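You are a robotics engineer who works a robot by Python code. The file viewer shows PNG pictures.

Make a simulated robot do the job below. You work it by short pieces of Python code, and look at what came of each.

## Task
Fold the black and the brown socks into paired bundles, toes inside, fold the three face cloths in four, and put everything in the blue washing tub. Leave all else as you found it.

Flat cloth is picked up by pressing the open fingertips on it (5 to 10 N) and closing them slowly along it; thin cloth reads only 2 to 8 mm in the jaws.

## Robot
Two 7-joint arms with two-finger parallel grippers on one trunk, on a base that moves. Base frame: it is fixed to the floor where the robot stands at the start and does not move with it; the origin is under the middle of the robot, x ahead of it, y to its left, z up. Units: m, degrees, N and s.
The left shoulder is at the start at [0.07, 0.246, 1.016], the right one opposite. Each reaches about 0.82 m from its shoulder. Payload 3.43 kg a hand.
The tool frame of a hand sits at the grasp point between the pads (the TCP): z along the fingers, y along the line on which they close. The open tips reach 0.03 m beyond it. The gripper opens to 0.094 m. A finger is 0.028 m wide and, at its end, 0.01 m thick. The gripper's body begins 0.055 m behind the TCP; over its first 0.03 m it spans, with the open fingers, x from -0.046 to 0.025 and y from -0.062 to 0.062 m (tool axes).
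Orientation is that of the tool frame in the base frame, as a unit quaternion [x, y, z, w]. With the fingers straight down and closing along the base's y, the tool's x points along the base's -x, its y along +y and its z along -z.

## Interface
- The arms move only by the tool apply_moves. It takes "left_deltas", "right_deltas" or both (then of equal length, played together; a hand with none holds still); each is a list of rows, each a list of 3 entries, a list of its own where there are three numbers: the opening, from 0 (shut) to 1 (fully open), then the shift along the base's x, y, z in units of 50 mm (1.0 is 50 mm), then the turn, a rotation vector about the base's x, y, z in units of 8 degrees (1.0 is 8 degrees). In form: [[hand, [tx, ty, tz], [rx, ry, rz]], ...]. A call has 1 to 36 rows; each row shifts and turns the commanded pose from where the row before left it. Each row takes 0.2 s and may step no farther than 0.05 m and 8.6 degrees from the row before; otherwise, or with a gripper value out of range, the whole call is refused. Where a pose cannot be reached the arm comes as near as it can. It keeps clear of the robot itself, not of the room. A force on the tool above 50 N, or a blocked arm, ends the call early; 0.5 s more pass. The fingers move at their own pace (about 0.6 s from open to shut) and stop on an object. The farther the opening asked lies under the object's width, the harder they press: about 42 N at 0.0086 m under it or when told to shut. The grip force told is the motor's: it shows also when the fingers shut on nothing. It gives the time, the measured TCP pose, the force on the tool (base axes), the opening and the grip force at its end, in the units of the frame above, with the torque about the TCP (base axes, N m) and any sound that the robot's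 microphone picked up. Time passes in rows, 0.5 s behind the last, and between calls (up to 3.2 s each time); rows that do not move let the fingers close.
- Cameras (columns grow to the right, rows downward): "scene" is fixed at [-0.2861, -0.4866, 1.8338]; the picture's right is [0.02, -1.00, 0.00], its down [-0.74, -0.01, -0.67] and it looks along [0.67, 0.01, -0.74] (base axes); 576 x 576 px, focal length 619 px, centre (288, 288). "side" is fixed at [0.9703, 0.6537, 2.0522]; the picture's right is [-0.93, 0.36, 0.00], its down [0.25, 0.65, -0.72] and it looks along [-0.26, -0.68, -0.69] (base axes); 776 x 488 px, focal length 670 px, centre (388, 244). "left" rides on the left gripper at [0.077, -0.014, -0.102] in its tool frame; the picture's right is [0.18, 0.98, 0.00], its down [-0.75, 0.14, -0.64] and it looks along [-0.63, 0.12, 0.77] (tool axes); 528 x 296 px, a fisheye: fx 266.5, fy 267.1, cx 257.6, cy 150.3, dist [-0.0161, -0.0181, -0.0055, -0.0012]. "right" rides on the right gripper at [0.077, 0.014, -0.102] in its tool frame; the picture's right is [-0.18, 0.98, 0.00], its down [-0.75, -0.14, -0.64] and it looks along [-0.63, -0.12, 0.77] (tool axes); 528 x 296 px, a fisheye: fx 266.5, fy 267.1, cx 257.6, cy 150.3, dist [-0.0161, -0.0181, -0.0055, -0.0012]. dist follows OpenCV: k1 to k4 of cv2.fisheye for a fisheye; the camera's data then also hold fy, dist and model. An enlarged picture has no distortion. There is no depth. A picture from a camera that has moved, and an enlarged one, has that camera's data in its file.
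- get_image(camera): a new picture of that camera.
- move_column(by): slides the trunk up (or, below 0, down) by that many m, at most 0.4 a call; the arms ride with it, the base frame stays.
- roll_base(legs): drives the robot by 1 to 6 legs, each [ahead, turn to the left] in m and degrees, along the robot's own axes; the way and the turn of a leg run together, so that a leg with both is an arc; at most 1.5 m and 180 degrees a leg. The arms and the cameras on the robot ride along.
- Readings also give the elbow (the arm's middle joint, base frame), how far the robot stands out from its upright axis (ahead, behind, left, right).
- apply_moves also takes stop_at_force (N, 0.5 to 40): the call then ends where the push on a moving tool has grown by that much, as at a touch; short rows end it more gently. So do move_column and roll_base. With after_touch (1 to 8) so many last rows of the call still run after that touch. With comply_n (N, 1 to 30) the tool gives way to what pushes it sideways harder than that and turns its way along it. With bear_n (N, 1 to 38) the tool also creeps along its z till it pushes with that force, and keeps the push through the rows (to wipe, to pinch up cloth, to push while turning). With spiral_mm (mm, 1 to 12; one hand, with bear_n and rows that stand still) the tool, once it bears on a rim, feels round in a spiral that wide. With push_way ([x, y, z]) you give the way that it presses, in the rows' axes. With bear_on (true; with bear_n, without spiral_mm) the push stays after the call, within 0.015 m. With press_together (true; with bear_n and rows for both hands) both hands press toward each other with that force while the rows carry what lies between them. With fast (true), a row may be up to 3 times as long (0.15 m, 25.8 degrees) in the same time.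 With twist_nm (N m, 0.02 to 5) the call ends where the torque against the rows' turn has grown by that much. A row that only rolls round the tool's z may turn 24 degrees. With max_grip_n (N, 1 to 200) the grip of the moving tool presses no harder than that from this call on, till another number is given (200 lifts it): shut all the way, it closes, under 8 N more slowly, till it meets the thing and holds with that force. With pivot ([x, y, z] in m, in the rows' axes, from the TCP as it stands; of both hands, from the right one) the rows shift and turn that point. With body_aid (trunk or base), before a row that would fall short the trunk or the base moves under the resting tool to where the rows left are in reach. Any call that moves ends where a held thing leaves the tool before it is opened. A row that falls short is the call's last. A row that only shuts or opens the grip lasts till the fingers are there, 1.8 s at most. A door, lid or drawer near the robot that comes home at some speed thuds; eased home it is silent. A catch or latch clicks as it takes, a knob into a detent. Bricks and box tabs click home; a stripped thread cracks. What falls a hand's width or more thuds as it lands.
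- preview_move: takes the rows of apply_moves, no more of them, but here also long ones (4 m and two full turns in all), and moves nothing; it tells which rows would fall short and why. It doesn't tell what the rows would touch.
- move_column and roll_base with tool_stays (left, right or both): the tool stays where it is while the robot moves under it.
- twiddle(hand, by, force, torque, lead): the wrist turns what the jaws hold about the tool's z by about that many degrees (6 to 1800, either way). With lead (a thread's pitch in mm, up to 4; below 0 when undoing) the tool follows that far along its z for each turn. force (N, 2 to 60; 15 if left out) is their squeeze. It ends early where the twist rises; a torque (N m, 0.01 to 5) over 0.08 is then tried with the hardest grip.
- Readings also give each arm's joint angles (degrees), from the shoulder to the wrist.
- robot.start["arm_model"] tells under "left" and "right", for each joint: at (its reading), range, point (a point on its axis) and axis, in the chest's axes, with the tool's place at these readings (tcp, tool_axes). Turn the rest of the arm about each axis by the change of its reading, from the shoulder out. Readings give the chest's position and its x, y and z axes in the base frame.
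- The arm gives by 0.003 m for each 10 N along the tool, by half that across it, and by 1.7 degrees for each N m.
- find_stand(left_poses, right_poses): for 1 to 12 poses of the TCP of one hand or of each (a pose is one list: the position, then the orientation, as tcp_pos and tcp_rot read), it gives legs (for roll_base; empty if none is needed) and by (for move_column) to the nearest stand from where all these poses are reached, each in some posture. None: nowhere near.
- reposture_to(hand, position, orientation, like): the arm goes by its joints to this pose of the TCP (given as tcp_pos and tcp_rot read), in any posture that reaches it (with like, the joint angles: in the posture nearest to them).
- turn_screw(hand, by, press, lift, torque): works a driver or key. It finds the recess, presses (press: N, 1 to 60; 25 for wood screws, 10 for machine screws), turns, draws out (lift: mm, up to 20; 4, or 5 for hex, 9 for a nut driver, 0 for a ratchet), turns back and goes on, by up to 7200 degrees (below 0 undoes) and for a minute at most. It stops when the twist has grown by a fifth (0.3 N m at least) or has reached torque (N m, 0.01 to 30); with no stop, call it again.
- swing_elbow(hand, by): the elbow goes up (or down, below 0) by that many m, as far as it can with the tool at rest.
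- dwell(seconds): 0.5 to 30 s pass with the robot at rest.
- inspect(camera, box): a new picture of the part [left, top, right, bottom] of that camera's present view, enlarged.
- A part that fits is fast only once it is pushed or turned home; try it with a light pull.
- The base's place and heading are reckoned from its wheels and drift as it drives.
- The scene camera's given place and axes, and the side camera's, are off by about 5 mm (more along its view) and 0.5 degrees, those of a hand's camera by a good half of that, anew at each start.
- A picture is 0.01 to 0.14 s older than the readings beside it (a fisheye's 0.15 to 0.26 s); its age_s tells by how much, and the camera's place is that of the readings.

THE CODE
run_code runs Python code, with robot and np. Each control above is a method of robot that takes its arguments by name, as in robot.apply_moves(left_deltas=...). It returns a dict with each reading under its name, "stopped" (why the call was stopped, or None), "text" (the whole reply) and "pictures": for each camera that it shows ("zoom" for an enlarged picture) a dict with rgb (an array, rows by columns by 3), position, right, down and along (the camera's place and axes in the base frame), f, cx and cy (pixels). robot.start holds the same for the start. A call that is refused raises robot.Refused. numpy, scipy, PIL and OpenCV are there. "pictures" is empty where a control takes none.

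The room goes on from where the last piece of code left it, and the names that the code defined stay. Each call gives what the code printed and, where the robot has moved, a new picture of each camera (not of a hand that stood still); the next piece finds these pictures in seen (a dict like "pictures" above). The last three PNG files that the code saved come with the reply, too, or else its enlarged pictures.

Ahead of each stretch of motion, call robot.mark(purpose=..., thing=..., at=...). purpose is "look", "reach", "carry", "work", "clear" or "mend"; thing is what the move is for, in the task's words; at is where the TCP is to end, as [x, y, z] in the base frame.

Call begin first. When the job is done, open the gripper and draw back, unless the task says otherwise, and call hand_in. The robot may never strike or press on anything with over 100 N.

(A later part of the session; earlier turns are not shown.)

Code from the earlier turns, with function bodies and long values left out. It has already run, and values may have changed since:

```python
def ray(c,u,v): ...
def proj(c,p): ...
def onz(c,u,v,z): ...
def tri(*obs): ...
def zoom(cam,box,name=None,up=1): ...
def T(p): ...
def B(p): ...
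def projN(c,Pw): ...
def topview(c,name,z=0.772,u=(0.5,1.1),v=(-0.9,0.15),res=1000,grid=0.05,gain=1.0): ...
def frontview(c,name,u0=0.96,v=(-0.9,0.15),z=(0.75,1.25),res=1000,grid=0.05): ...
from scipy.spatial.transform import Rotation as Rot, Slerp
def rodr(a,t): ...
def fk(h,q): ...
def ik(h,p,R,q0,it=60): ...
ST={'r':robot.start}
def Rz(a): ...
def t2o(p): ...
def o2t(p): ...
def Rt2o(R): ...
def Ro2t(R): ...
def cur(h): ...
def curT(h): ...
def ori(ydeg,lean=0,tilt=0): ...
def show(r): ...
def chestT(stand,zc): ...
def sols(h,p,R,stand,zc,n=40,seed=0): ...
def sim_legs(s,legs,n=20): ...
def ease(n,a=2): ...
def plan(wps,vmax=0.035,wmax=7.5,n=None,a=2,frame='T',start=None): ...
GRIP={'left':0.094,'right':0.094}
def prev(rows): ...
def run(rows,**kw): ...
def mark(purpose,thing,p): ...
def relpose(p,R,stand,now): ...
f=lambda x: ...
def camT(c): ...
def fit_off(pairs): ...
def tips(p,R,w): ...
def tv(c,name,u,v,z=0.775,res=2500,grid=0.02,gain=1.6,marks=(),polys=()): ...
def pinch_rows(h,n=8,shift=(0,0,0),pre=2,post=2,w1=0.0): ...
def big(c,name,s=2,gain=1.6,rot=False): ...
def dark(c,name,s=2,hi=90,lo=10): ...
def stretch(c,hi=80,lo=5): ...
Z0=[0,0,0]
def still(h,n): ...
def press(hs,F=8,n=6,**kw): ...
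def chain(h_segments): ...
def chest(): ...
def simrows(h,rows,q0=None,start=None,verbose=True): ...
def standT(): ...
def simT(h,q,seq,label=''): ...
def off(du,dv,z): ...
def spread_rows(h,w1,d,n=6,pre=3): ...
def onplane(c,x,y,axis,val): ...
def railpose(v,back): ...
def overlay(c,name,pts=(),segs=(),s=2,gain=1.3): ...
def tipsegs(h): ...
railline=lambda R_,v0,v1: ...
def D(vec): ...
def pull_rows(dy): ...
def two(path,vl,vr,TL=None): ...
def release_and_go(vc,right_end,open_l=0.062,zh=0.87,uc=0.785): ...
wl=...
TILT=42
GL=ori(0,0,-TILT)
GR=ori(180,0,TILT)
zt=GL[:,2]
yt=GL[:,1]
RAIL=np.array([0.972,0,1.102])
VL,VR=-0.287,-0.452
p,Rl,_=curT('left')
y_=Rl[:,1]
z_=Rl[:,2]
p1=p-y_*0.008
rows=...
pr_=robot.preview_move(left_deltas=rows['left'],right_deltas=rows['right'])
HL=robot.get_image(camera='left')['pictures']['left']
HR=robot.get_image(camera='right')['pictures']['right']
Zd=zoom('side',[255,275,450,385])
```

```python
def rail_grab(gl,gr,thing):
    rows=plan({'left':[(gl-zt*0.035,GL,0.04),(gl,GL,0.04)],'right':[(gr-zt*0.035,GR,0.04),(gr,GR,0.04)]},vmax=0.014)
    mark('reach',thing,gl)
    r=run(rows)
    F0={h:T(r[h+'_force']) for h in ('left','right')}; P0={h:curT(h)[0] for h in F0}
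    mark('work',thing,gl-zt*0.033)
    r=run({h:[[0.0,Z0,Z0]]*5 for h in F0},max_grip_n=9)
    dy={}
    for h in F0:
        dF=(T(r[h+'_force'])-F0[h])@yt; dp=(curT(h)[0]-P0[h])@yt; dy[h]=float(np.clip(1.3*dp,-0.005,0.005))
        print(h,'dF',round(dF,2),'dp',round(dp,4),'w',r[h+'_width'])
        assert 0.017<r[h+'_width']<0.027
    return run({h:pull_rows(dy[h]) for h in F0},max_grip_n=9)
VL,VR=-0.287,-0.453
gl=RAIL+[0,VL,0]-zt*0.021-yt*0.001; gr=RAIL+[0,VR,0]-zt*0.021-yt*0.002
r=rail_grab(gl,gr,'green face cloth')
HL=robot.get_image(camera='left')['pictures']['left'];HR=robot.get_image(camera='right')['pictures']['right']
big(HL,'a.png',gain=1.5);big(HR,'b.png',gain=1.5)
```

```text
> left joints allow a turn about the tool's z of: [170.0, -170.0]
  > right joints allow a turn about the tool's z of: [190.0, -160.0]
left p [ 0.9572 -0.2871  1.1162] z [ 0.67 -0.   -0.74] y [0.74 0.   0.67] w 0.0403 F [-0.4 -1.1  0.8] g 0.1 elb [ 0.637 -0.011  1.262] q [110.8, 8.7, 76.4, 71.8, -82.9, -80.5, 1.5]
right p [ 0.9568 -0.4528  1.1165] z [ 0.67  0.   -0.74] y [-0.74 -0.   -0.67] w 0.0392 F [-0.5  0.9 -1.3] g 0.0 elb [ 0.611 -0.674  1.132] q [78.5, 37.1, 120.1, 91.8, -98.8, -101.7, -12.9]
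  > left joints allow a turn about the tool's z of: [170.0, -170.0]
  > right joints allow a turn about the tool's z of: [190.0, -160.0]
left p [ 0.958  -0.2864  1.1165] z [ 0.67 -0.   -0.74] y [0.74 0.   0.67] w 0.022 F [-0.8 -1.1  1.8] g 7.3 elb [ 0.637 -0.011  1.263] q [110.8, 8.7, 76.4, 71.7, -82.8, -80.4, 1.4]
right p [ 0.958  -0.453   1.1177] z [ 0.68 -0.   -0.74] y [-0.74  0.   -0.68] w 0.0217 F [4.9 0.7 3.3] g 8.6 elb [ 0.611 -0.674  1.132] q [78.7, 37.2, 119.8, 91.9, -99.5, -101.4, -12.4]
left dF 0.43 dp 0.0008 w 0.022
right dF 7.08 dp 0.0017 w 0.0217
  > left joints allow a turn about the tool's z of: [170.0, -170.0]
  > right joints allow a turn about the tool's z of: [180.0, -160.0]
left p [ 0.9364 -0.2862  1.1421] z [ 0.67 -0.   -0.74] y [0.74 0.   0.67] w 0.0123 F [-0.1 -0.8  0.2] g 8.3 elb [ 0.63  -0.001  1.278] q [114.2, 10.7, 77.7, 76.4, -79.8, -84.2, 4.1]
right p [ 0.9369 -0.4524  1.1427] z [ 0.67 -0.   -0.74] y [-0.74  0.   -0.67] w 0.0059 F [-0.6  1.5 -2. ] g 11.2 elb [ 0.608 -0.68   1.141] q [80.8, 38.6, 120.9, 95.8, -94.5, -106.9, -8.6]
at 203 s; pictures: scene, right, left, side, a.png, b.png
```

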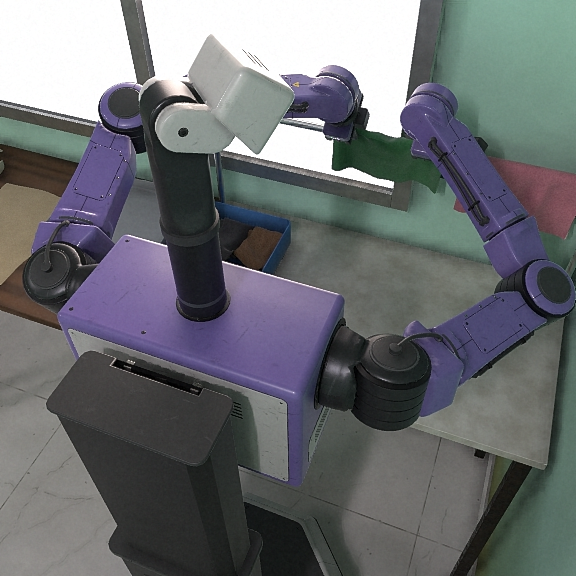

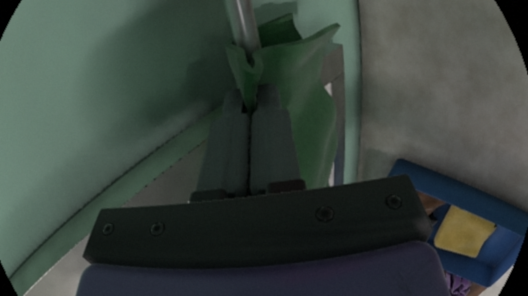

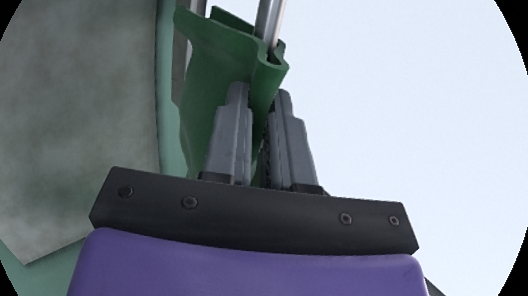

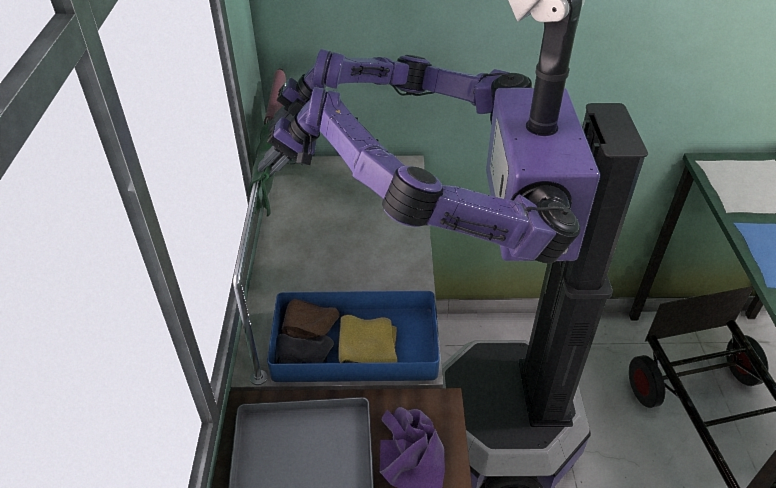

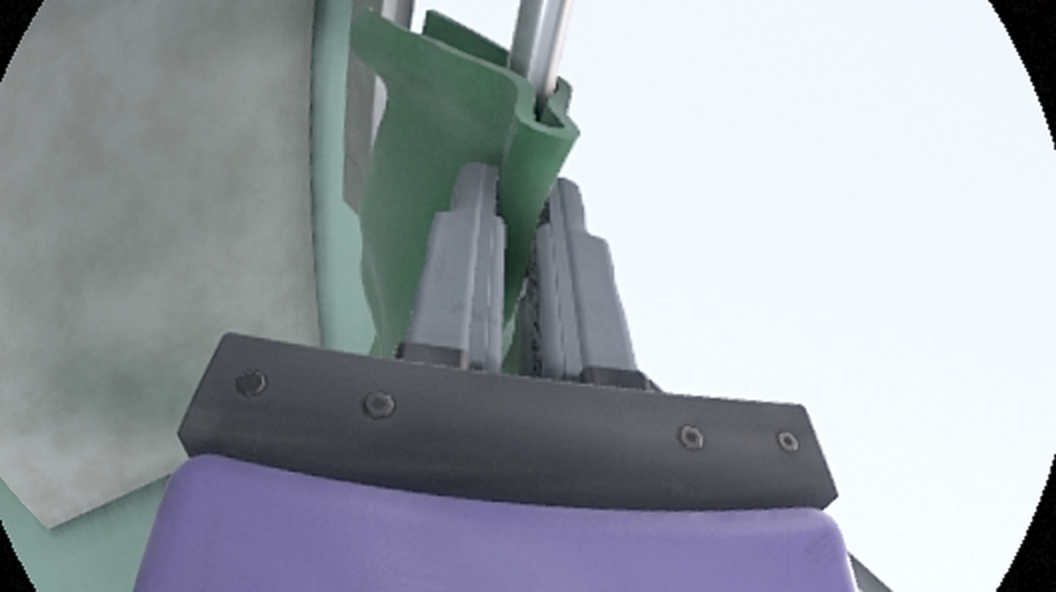

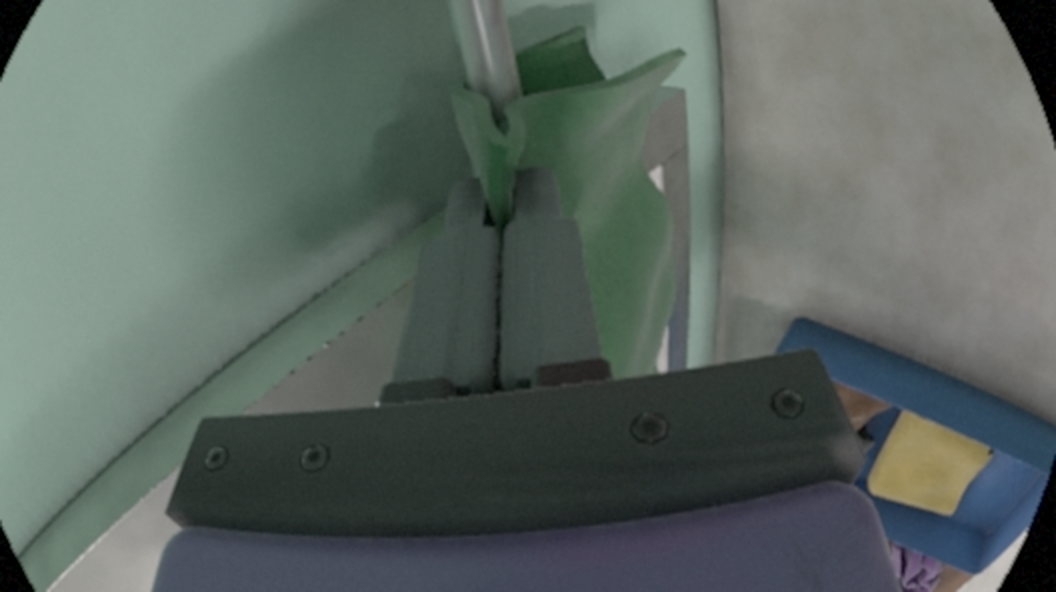

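```python
VL=curT('left')[0][1];VR=curT('right')[0][1]; DV2=-0.312-(VL+VR)/2
CARRY=[(0.915,0.002,1.19,42),(0.875,0.015,1.24,42),(0.85,DV2*0.7,1.17,42),(0.845,DV2,1.04,42),(0.845,DV2,0.965,42)]
rows=plan(two(CARRY,VL,VR),vmax=0.024)
simrows('left',rows['left']);o_r=simrows('right',rows['right']); assert min(o[1][1] for o in o_r)>-0.73
pr_=robot.preview_move(left_deltas=rows['left'],right_deltas=rows['right']); print(len(rows['left']),pr_['text']); assert 'every row' in pr_['text']
mark('carry','green face cloth',(0.728,VL+DV2,0.822))
r=run(rows,max_grip_n=25); print(r['stands out'])
HL=robot.get_image(camera='left')['pictures']['left'];HR=robot.get_image(camera='right')['pictures']['right']
big(HL,'a.png',gain=1.6);big(HR,'b.png',gain=1.6)
Zd=zoom('side',[250,160,410,300]);big(Zd,'c.png',s=1,gain=1.5)
```

```text
left elbow min [ 0.596 -0.001  1.226] max [0.63  0.082 1.329] end [0.63  0.072 1.226] q [ 106.   25.   65.  109. -105.  -79.   30.] err 0.0002
right elbow min [ 0.578 -0.699  1.075] max [ 0.609 -0.68   1.197] end [ 0.578 -0.699  1.075] q [  65.   44.  107.  117. -116.  -99.   11.] err 0.0002
19 every row is in reach
  > left joints allow a turn about the tool's z of: [210.0, -150.0]
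  > right joints allow a turn about the tool's z of: [180.0, -190.0]
left p [ 0.8456 -0.2288  0.9642] z [ 0.67 -0.01 -0.74] y [ 0.74 -0.    0.67] w 0.0098 F [-0.1 -1.   0.4] g 23.2 elb [0.63  0.073 1.226] q [105.5, 25.4, 64.6, 109.3, -105.7, -78.4, 29.3]
right p [ 0.8451 -0.3952  0.9644] z [ 0.67  0.   -0.75] y [-0.75 -0.   -0.67] w 0.0053 F [-0.7  1.7 -1.3] g 22.4 elb [ 0.577 -0.698  1.073] q [64.4, 43.5, 107.0, 117.0, -115.8, -98.9, 10.3]
[0.58, 0.27, 0.42, 0.5]
at 209 s; pictures: scene, right, left, side, a.png, b.png, c.png
```

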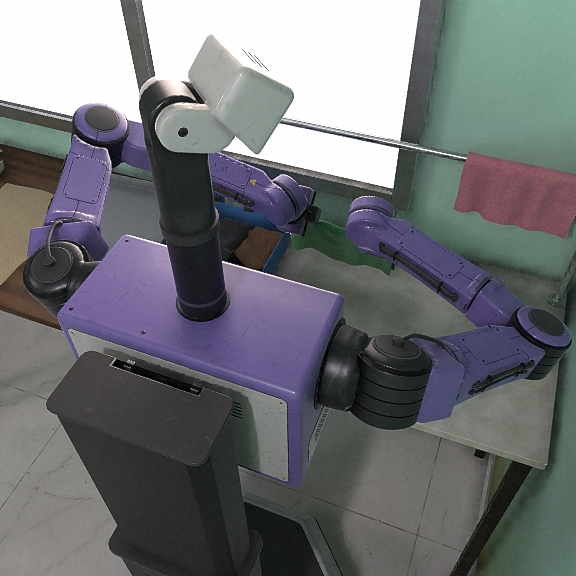

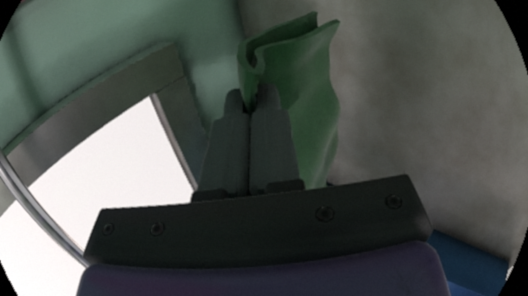

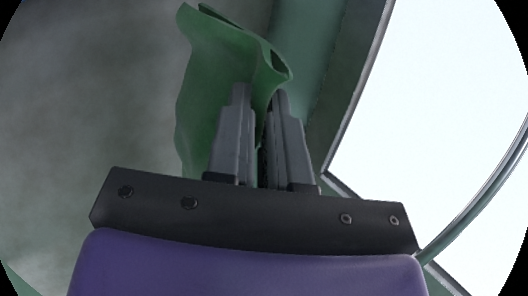

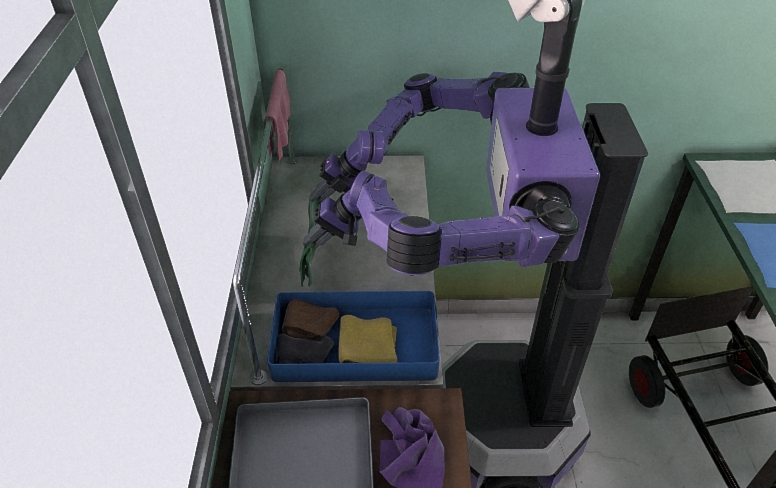

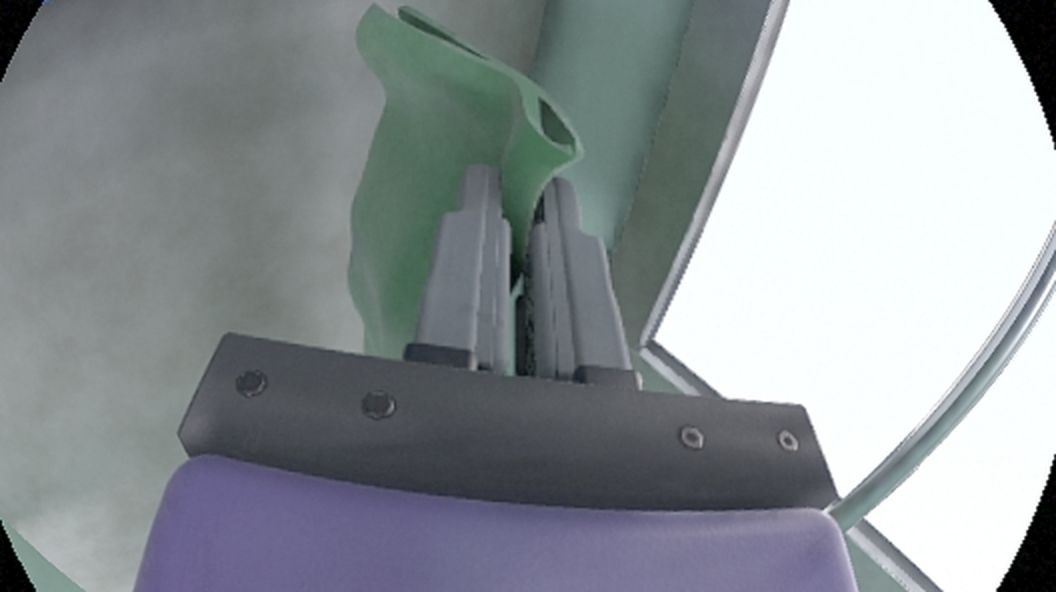

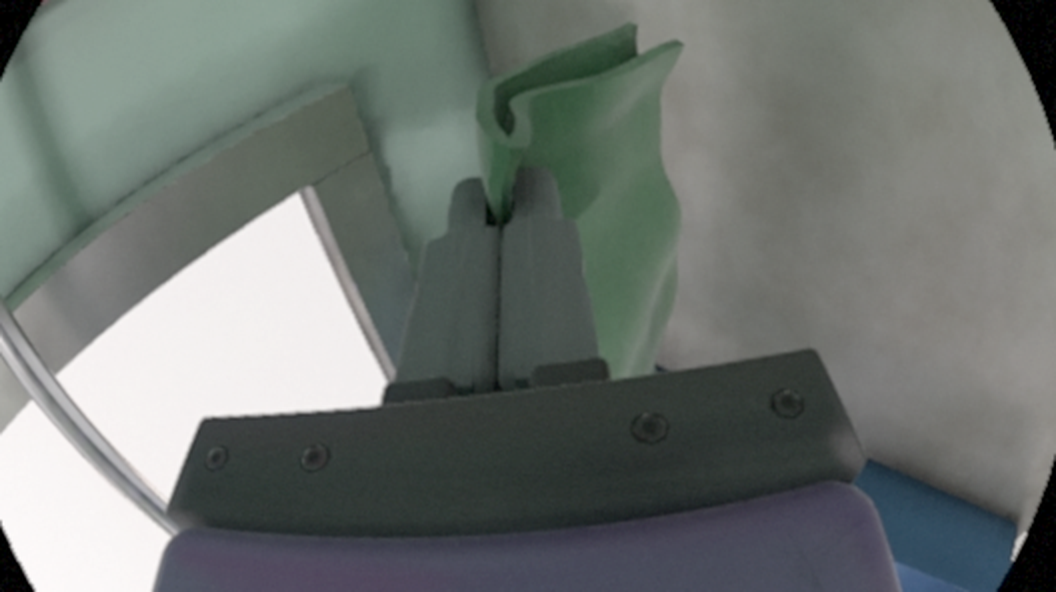

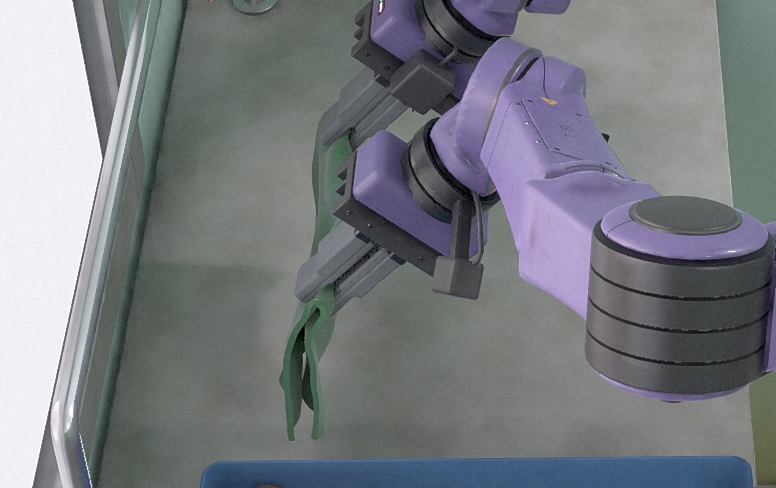

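```python
LAY=[(0.843,DV2,0.93,42),(0.825,DV2,0.912,42),(0.785,DV2,0.872,41),(0.75,DV2,0.838,40),(0.728,DV2,0.822,40)]
rows=plan(two(LAY,VL,VR),vmax=0.014); o_r=simrows('right',rows['right']); simrows('left',rows['left']); assert min(o[1][1] for o in o_r)>-0.728
pr_=robot.preview_move(left_deltas=rows['left'],right_deltas=rows['right']); print(len(rows['left']),pr_['text']); assert 'every row' in pr_['text']
mark('work','green face cloth',(0.728,VL+DV2,0.822))
r=run(rows); print(r['stands out'])
HL=robot.get_image(camera='left')['pictures']['left'];HR=robot.get_image(camera='right')['pictures']['right']
big(HL,'a.png',gain=1.6,s=1);big(HR,'b.png',gain=1.6,s=1)
Zd=zoom('side',[270,180,430,305]);big(Zd,'c.png',s=1,gain=1.5)
```

```text
right elbow min [ 0.525 -0.717  1.02 ] max [ 0.577 -0.698  1.071] end [ 0.525 -0.717  1.02 ] q [  47.   48.   94.  127. -142.  -95.   24.] err 0.0001
left elbow min [0.631 0.051 1.149] max [0.644 0.072 1.223] end [0.644 0.051 1.149] q [  90.   20.   54.  119. -123.  -89.   56.] err 0.0001
16 every row is in reach
  > left joints allow a turn about the tool's z of: [190.0, -180.0]
  > right joints allow a turn about the tool's z of: [190.0, -270.0]
left p [ 0.7277 -0.2292  0.8223] z [ 0.64  0.   -0.77] y [0.77 0.   0.64] w 0.0095 F [-0.1 -0.7  0.6] g 23.0 elb [0.643 0.051 1.148] q [90.0, 20.3, 54.2, 118.6, -123.4, -88.8, 56.2]
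right p [ 0.7277 -0.3948  0.8228] z [ 0.64  0.   -0.77] y [-0.77  0.   -0.64] w 0.0053 F [-0.2  1.1 -0.9] g 23.1 elb [ 0.524 -0.717  1.02 ] q [46.8, 48.4, 93.7, 126.8, -141.8, -94.5, 24.3]
[0.46, 0.27, 0.4, 0.51]
at 212 s; pictures: scene, right, left, side, a.png, b.png, c.png
```

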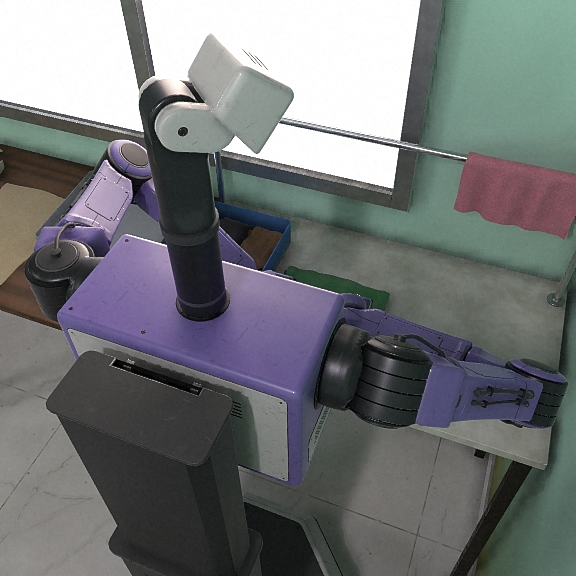

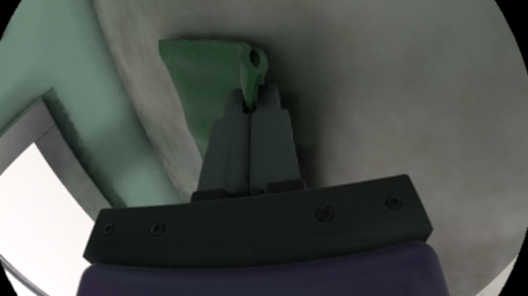

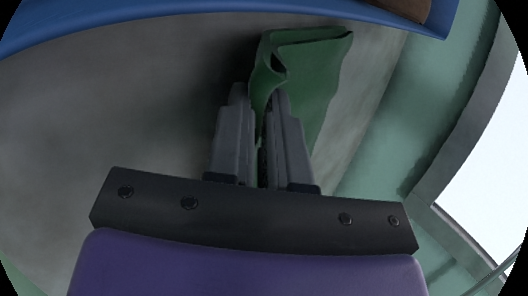

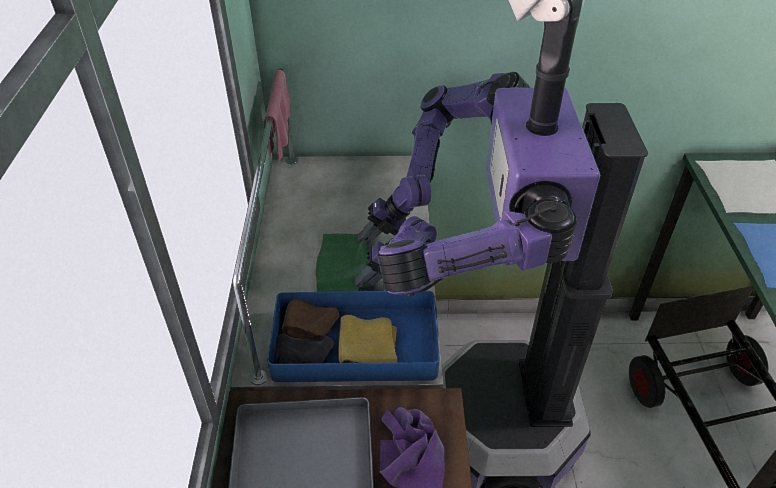

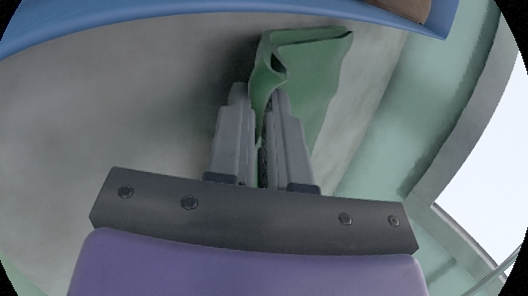

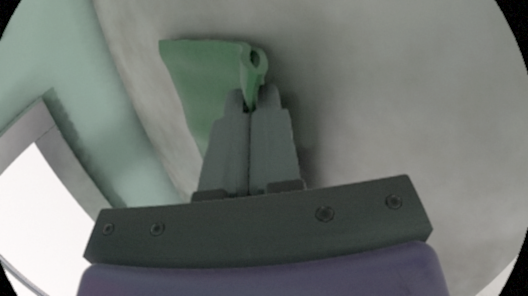

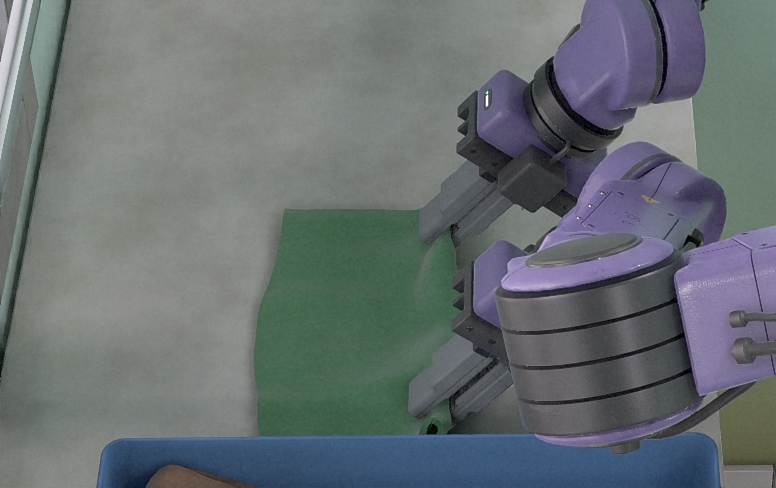

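```python
def ori2(ydeg,tilt,lean):
    return ori(ydeg,0,tilt)@rodr(np.array([0,1.,0]),np.radians(lean))
PL=ori2(0,-42,-15);PR=ori2(180,42,15); print(PL.round(2),PR.round(2))
def release_and_go(vc,right_end,Rend,open_l=0.062,zh=0.87,uc=0.785):
    pl,Rl,wl_=curT('left');pr,Rr,wr_=curT('right'); z_=Rl[:,2]; y_=Rl[:,1]
    GRIP.update(left=wl_,right=wr_)
    sl=Slerp([0,1],Rot.from_matrix([ori(180,0,32),Rend]))
    segs=[({'left':[(pl+y_*0.006,None,0.028)],'right':[(pr+y_*0.006,None,0.026)]},dict(n=3,a=0)),
          ({'left':[(pl+y_*0.006-z_*0.03,None,0.03),((0.715,pl[1]-0.005,0.89),ori(28,0,-24),0.045),((0.75,vc+0.045,0.90),ori(62,0,-8),open_l),((uc,vc,zh),ori(90),open_l)],
            'right':[(pr+y_*0.006-z_*0.03,None,0.03),((0.79,pr[1]-0.018,0.925),ori(180,0,26),0.04),((0.86,pr[1]-0.05,1.06),sl(0.3).as_matrix(),0.04),(right_end,Rend,0.04)]},dict(vmax=0.036,wmax=8))]
    return chain(segs)
rend=np.array([0.895,-0.50,1.185])
rows=release_and_go(-0.312,rend,PR)
ol=simrows('left',rows['left']);o_r=simrows('right',rows['right'])
dw=[round(float(np.linalg.norm(a_[2]-b_[2])),2) for a_,b_ in zip(ol,o_r)]; print(dw)
assert min(o[1][1] for o in o_r)>-0.728 and min(dw)>=0.14
pr_=robot.preview_move(left_deltas=rows['left'],right_deltas=rows['right']); print(len(rows['left']),pr_['text']); assert 'every row' in pr_['text']
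mark('reach','green face cloth',(0.785,-0.312,0.818))
r=run(rows,max_grip_n=200); print(r['stands out'])
HL=robot.get_image(camera='left')['pictures']['left']
tv(HL,'a.png',(0.66,0.92),(-0.47,-0.15),z=0.788,res=2200,gain=1.6,polys=tips(*curT('left')))
Zd=zoom('side',[270,180,430,305]);big(Zd,'c.png',s=1,gain=1.5)
```

```text
[[ 0.17  0.74  0.65]
 [ 0.97  0.   -0.26]
 [-0.19  0.67 -0.72]] [[-0.17 -0.74  0.65]
 [-0.97  0.   -0.26]
 [ 0.19 -0.67 -0.72]]
left elbow min [ 0.643 -0.018  1.149] max [0.655 0.056 1.19 ] end [ 0.655 -0.018  1.156] q [ 90.   7.  73.  79. -61. -87.  97.] err 0.0002
right elbow min [ 0.523 -0.723  1.021] max [ 0.597 -0.697  1.174] end [ 0.597 -0.697  1.174] q [  89.   43.  117.  102.  -84. -129.    7.] err 0.0002
[0.17, 0.17, 0.17, 0.17, 0.16, 0.15, 0.15, 0.15, 0.16, 0.16, 0.16, 0.16, 0.17, 0.19, 0.21, 0.23, 0.26, 0.28, 0.3]
19 every row is in reach
  > left joints allow a turn about the tool's z of: [280.0, -110.0]
  > right joints allow a turn about the tool's z of: [160.0, -180.0]
left p [ 0.7847 -0.3113  0.8699] z [-0.  0. -1.] y [0. 1. 0.] w 0.0616 F [-0.  -0.2  0.6] g 0.0 elb [ 0.654 -0.019  1.159] q [90.1, 7.1, 72.1, 79.2, -61.2, -86.4, 96.2]
right p [ 0.8949 -0.5005  1.1849] z [ 0.64 -0.26 -0.72] y [-0.74  0.   -0.67] w 0.0403 F [-1.2  1.2 -1.2] g 0.0 elb [ 0.597 -0.697  1.175] q [88.3, 42.9, 117.1, 102.1, -84.0, -129.2, 6.9]
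[0.64, 0.27, 0.32, 0.5]
at 217 s; pictures: scene, right, left, side, a.png, c.png
```

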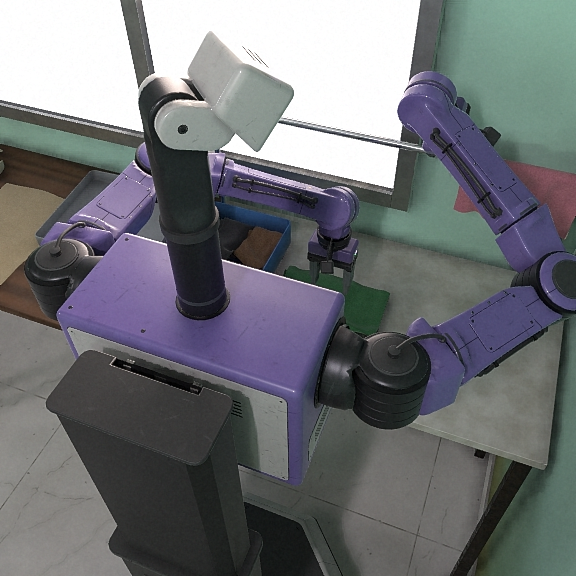

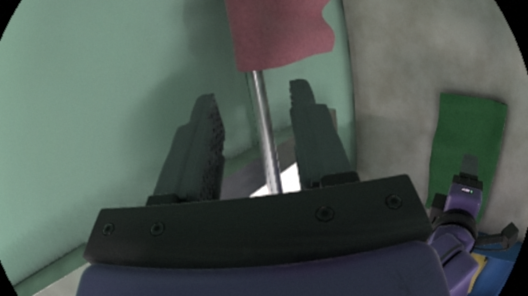

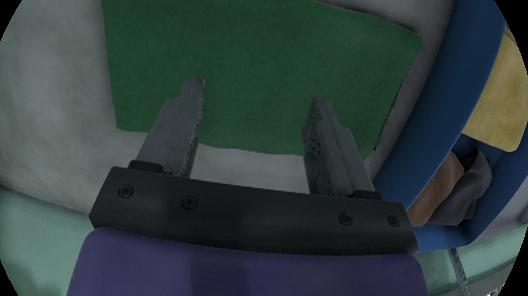

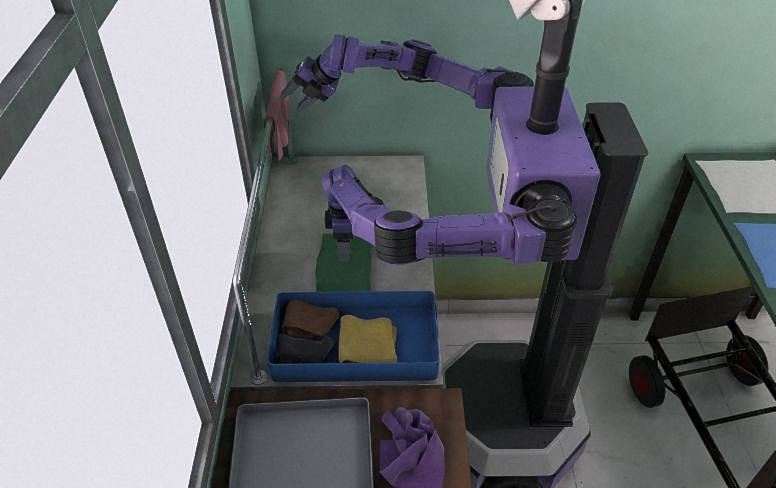

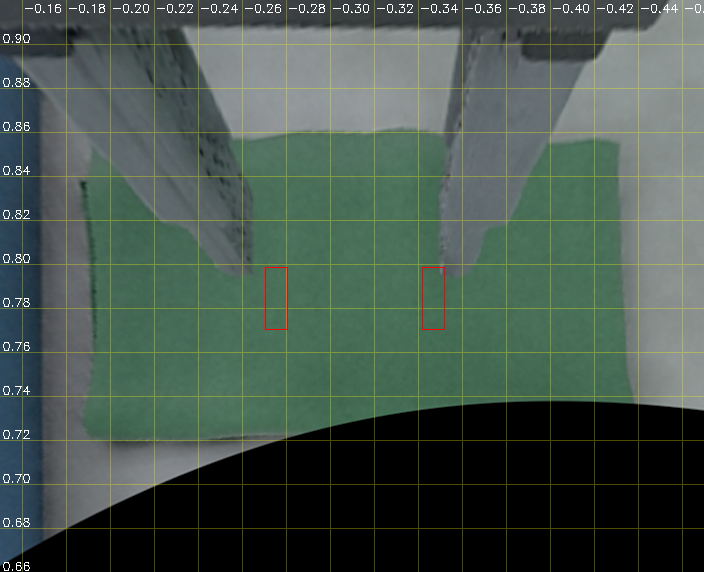

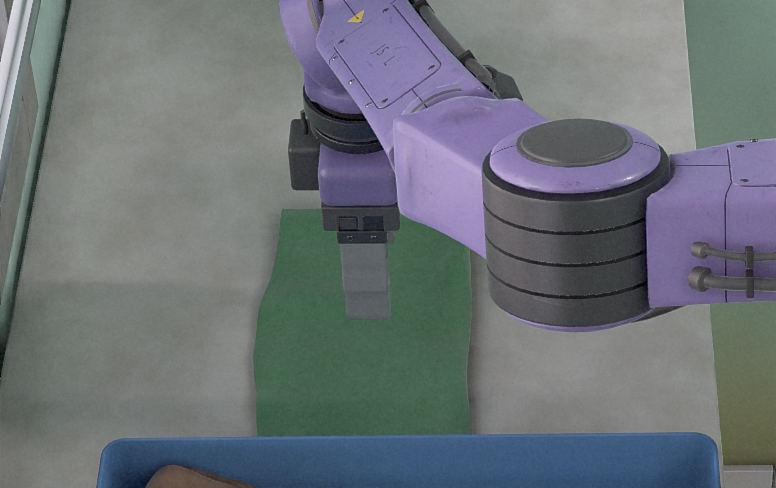

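```python
CC=np.array([0.788,-0.312])
mark('work','green face cloth',(*CC,0.816))
run(plan({'left':[((*CC,0.824),ori(90),0.062)]},vmax=0.018))
r=press(['left'],F=8,n=7)
r=run({'left':pinch_rows('left',n=9,pre=0,post=3)},bear_n=8,push_way=[0,0,-1])
assert r['left_width']>0.007
wl=[((0.786,-0.308,0.878),ori(90),0),((0.772,-0.292,0.948),ori(82),0),((0.72,-0.21,1.008),ori(45,0,3),0),((0.655,-0.09,1.0),ori(8,0,8),0),((0.638,-0.045,0.965),ori(0,0,12),0)]
rows=plan({'left':wl},vmax=0.022,wmax=7); ol=simrows('left',rows['left'])
pr_=robot.preview_move(left_deltas=rows['left']); print(len(rows['left']),pr_['text']); assert 'every row' in pr_['text']
mark('carry','green face cloth',(0.70,-0.045,0.835))
r=run(rows)
HL=robot.get_image(camera='left')['pictures']['left']; big(HL,'a.png',gain=1.6)
Zd=zoom('side',[290,255,470,385]);big(Zd,'c.png',s=1,gain=1.5)
big(zoom('right',[400,160,528,288]),'b.png',s=1,gain=1.5)
```

```text
> left joints allow a turn about the tool's z of: [270.0, -110.0]
left p [ 0.7882 -0.3121  0.8247] z [-0. -0. -1.] y [-0.01  1.   -0.  ] w 0.0616 F [-0.  -0.5  1.1] g 0.0 elb [ 0.653 -0.027  1.132] q [85.1, 5.4, 70.4, 74.8, -65.9, -81.8, 93.6]
right p [ 0.8949 -0.5005  1.1849] z [ 0.65 -0.26 -0.72] y [-0.74 -0.   -0.67] w 0.0403 F [-1.2  1.2 -1. ] g 0.1 elb [ 0.597 -0.697  1.174] q [88.4, 42.8, 117.1, 102.0, -83.9, -129.4, 6.9]
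  > left joints allow a turn about the tool's z of: [270.0, -110.0]
left p [ 0.7885 -0.3123  0.818 ] z [ 0.   -0.01 -1.  ] y [-0.    1.   -0.01] w 0.0616 F [-0.3 -0.1  4.4] g 0.0 elb [ 0.652 -0.029  1.129] q [84.5, 4.9, 69.9, 73.9, -66.4, -81.1, 93.0]
right p [ 0.8946 -0.5004  1.1851] z [ 0.65 -0.26 -0.72] y [-0.74 -0.   -0.67] w 0.0403 F [-1.   1.  -1.2] g 0.1 elb [ 0.597 -0.697  1.174] q [88.4, 42.8, 117.1, 102.0, -83.9, -129.4, 6.9]
  > left joints allow a turn about the tool's z of: [270.0, -110.0]
left p [ 0.7885 -0.3123  0.8172] z [ 0. -0. -1.] y [-0.  1. -0.] w 0.0616 F [-0.3  0.2  7.3] g 0.0 elb [ 0.652 -0.03   1.129] q [84.4, 4.8, 69.8, 73.7, -66.4, -81.0, 92.9]
right p [ 0.8942 -0.5003  1.1852] z [ 0.65 -0.26 -0.72] y [-0.74 -0.   -0.67] w 0.0403 F [-1.4  1.  -1.4] g 0.0 elb [ 0.597 -0.697  1.174] q [88.4, 42.8, 117.1, 102.0, -83.9, -129.4, 6.9]
  > left joints allow a turn about the tool's z of: [270.0, -110.0]
left p [ 0.7879 -0.3125  0.8171] z [ 0.   -0.01 -1.  ] y [-0.    1.   -0.01] w 0.0119 F [ 0.5 -1.3  8. ] g 36.3 elb [ 0.652 -0.029  1.129] q [84.6, 4.9, 69.6, 74.0, -66.5, -80.6, 92.8]
right p [ 0.8942 -0.5006  1.1853] z [ 0.65 -0.26 -0.72] y [-0.74 -0.   -0.67] w 0.0403 F [-1.4  1.  -1.2] g 0.0 elb [ 0.597 -0.697  1.174] q [88.4, 42.8, 117.1, 102.0, -83.9, -129.4, 6.9]
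left elbow min [ 0.491 -0.028  1.134] max [0.654 0.234 1.216] end [0.491 0.234 1.164] q [  89.   70.   88.  131.  -44. -115.    9.] err 0.0002
23 every row is in reach
  > left joints allow a turn about the tool's z of: [210.0, -170.0]
left p [ 0.6385 -0.0443  0.9616] z [-0.2  -0.   -0.98] y [ 0.98  0.01 -0.2 ] w 0.0084 F [-0.4 -0.7  0. ] g 40.6 elb [0.49  0.234 1.166] q [90.7, 69.8, 85.7, 131.3, -44.8, -113.3, 8.8]
right p [ 0.8948 -0.5003  1.1849] z [ 0.65 -0.26 -0.72] y [-0.74 -0.   -0.67] w 0.0403 F [-1.8  0.7 -0.9] g 0.1 elb [ 0.597 -0.697  1.174] q [88.4, 42.8, 117.2, 102.0, -83.8, -129.4, 6.9]
at 231 s; pictures: scene, left, side, a.png, c.png, b.png
```

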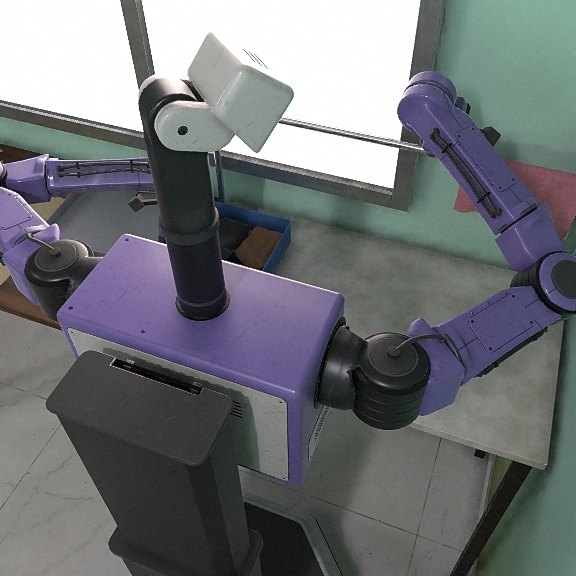

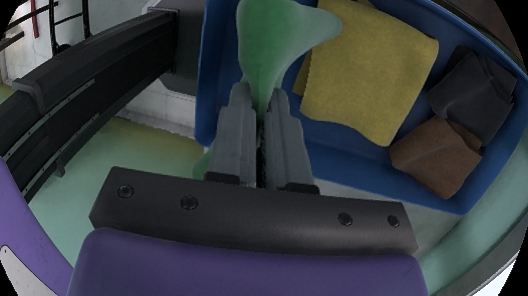

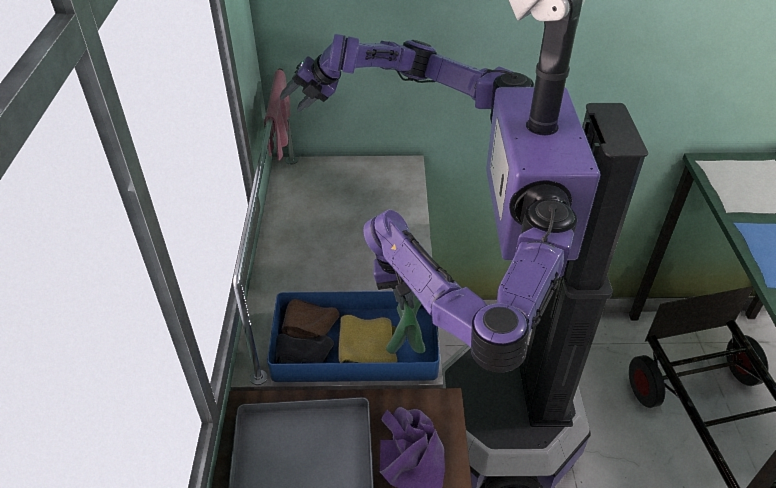

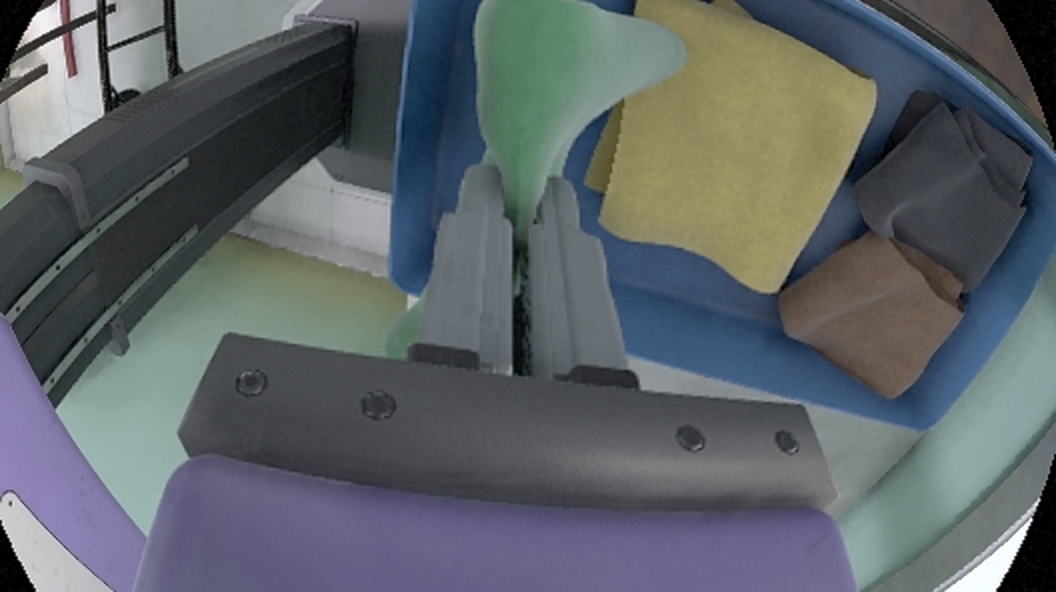

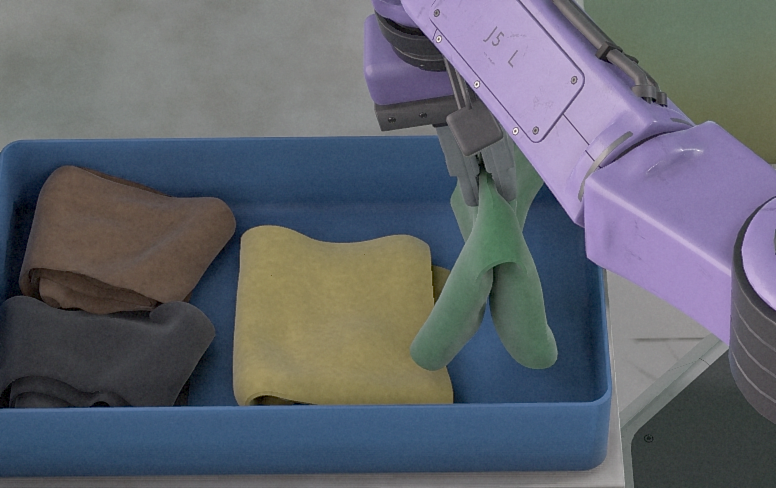

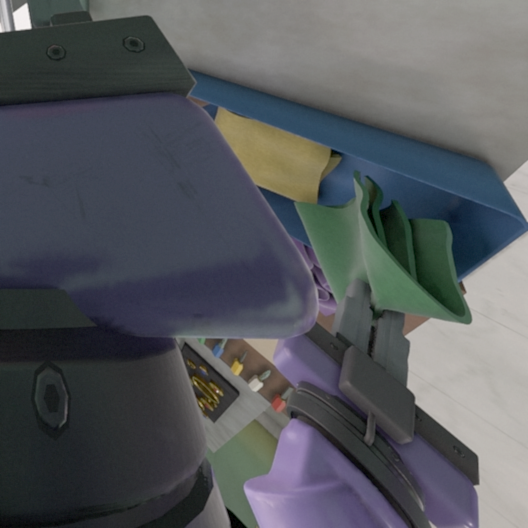

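```python
import inspect as _i
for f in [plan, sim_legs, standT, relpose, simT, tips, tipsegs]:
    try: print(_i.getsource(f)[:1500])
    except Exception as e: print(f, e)
cs=robot.get_image(camera='side')['pictures']['side']; cc=robot.get_image(camera='scene')['pictures']['scene']; cl=robot.get_image(camera='left')['pictures']['left']
big(cc,'a.png',2); zoom('side',[235,235,460,400],'b.png'); big(cl,'c.png',2)
show(ST['r'])
```

```text
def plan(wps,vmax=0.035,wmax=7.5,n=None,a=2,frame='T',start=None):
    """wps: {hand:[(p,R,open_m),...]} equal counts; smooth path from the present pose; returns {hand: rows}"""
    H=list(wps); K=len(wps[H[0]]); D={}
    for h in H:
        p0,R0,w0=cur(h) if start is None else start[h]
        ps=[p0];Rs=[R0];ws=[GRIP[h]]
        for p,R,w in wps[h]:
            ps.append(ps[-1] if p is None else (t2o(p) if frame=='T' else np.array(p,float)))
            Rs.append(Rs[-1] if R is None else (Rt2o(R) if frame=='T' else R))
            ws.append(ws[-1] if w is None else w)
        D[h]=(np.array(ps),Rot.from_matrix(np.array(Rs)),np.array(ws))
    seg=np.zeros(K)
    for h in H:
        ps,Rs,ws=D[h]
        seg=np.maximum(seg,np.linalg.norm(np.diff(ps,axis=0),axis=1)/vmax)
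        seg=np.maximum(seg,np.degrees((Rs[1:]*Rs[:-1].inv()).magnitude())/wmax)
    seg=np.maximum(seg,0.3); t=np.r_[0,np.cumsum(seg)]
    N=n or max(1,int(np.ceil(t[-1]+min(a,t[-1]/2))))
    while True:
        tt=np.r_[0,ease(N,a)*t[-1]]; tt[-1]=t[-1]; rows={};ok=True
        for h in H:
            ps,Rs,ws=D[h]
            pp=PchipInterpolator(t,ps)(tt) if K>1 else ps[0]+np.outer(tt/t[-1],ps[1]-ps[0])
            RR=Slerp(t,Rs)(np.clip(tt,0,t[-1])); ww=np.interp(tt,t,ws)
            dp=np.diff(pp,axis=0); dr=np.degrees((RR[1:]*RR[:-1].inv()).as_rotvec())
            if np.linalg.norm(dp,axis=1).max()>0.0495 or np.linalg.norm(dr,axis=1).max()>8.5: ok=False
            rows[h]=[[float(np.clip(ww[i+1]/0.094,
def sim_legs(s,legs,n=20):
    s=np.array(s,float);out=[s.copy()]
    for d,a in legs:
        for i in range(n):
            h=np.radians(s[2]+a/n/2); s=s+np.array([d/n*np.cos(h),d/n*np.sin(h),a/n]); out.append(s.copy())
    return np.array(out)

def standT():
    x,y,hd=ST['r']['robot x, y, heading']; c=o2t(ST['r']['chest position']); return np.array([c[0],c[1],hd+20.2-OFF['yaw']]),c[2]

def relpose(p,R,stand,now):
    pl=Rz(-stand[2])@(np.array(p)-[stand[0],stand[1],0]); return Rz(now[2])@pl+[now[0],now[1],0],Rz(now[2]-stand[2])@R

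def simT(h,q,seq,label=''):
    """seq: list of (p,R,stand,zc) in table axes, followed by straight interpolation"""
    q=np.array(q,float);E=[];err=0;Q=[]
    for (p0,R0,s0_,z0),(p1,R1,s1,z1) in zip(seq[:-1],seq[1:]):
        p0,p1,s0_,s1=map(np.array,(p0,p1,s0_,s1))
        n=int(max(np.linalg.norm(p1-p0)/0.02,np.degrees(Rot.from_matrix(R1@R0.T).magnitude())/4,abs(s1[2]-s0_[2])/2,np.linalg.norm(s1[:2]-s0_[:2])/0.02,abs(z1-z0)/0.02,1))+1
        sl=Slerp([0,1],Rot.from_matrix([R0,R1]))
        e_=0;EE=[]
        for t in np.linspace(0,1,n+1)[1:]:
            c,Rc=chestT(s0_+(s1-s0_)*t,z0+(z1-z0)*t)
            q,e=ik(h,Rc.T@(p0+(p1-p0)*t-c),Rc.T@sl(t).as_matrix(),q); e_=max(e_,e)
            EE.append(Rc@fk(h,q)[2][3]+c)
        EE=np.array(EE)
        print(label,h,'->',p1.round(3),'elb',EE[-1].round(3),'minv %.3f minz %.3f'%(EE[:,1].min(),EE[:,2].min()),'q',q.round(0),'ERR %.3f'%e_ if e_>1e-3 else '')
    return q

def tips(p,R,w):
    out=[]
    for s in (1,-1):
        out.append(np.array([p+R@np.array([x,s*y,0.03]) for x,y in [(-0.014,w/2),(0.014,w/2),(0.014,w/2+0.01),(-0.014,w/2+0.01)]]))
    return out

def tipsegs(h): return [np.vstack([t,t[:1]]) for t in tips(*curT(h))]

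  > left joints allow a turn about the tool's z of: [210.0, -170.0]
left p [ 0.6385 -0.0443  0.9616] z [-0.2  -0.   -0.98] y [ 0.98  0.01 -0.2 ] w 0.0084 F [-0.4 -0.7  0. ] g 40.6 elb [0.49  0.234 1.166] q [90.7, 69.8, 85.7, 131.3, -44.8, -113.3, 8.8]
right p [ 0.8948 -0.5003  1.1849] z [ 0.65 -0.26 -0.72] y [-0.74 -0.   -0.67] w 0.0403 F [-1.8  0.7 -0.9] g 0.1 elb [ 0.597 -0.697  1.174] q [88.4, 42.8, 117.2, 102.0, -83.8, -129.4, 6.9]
at 232 s; pictures: a.png, b.png, c.png
```

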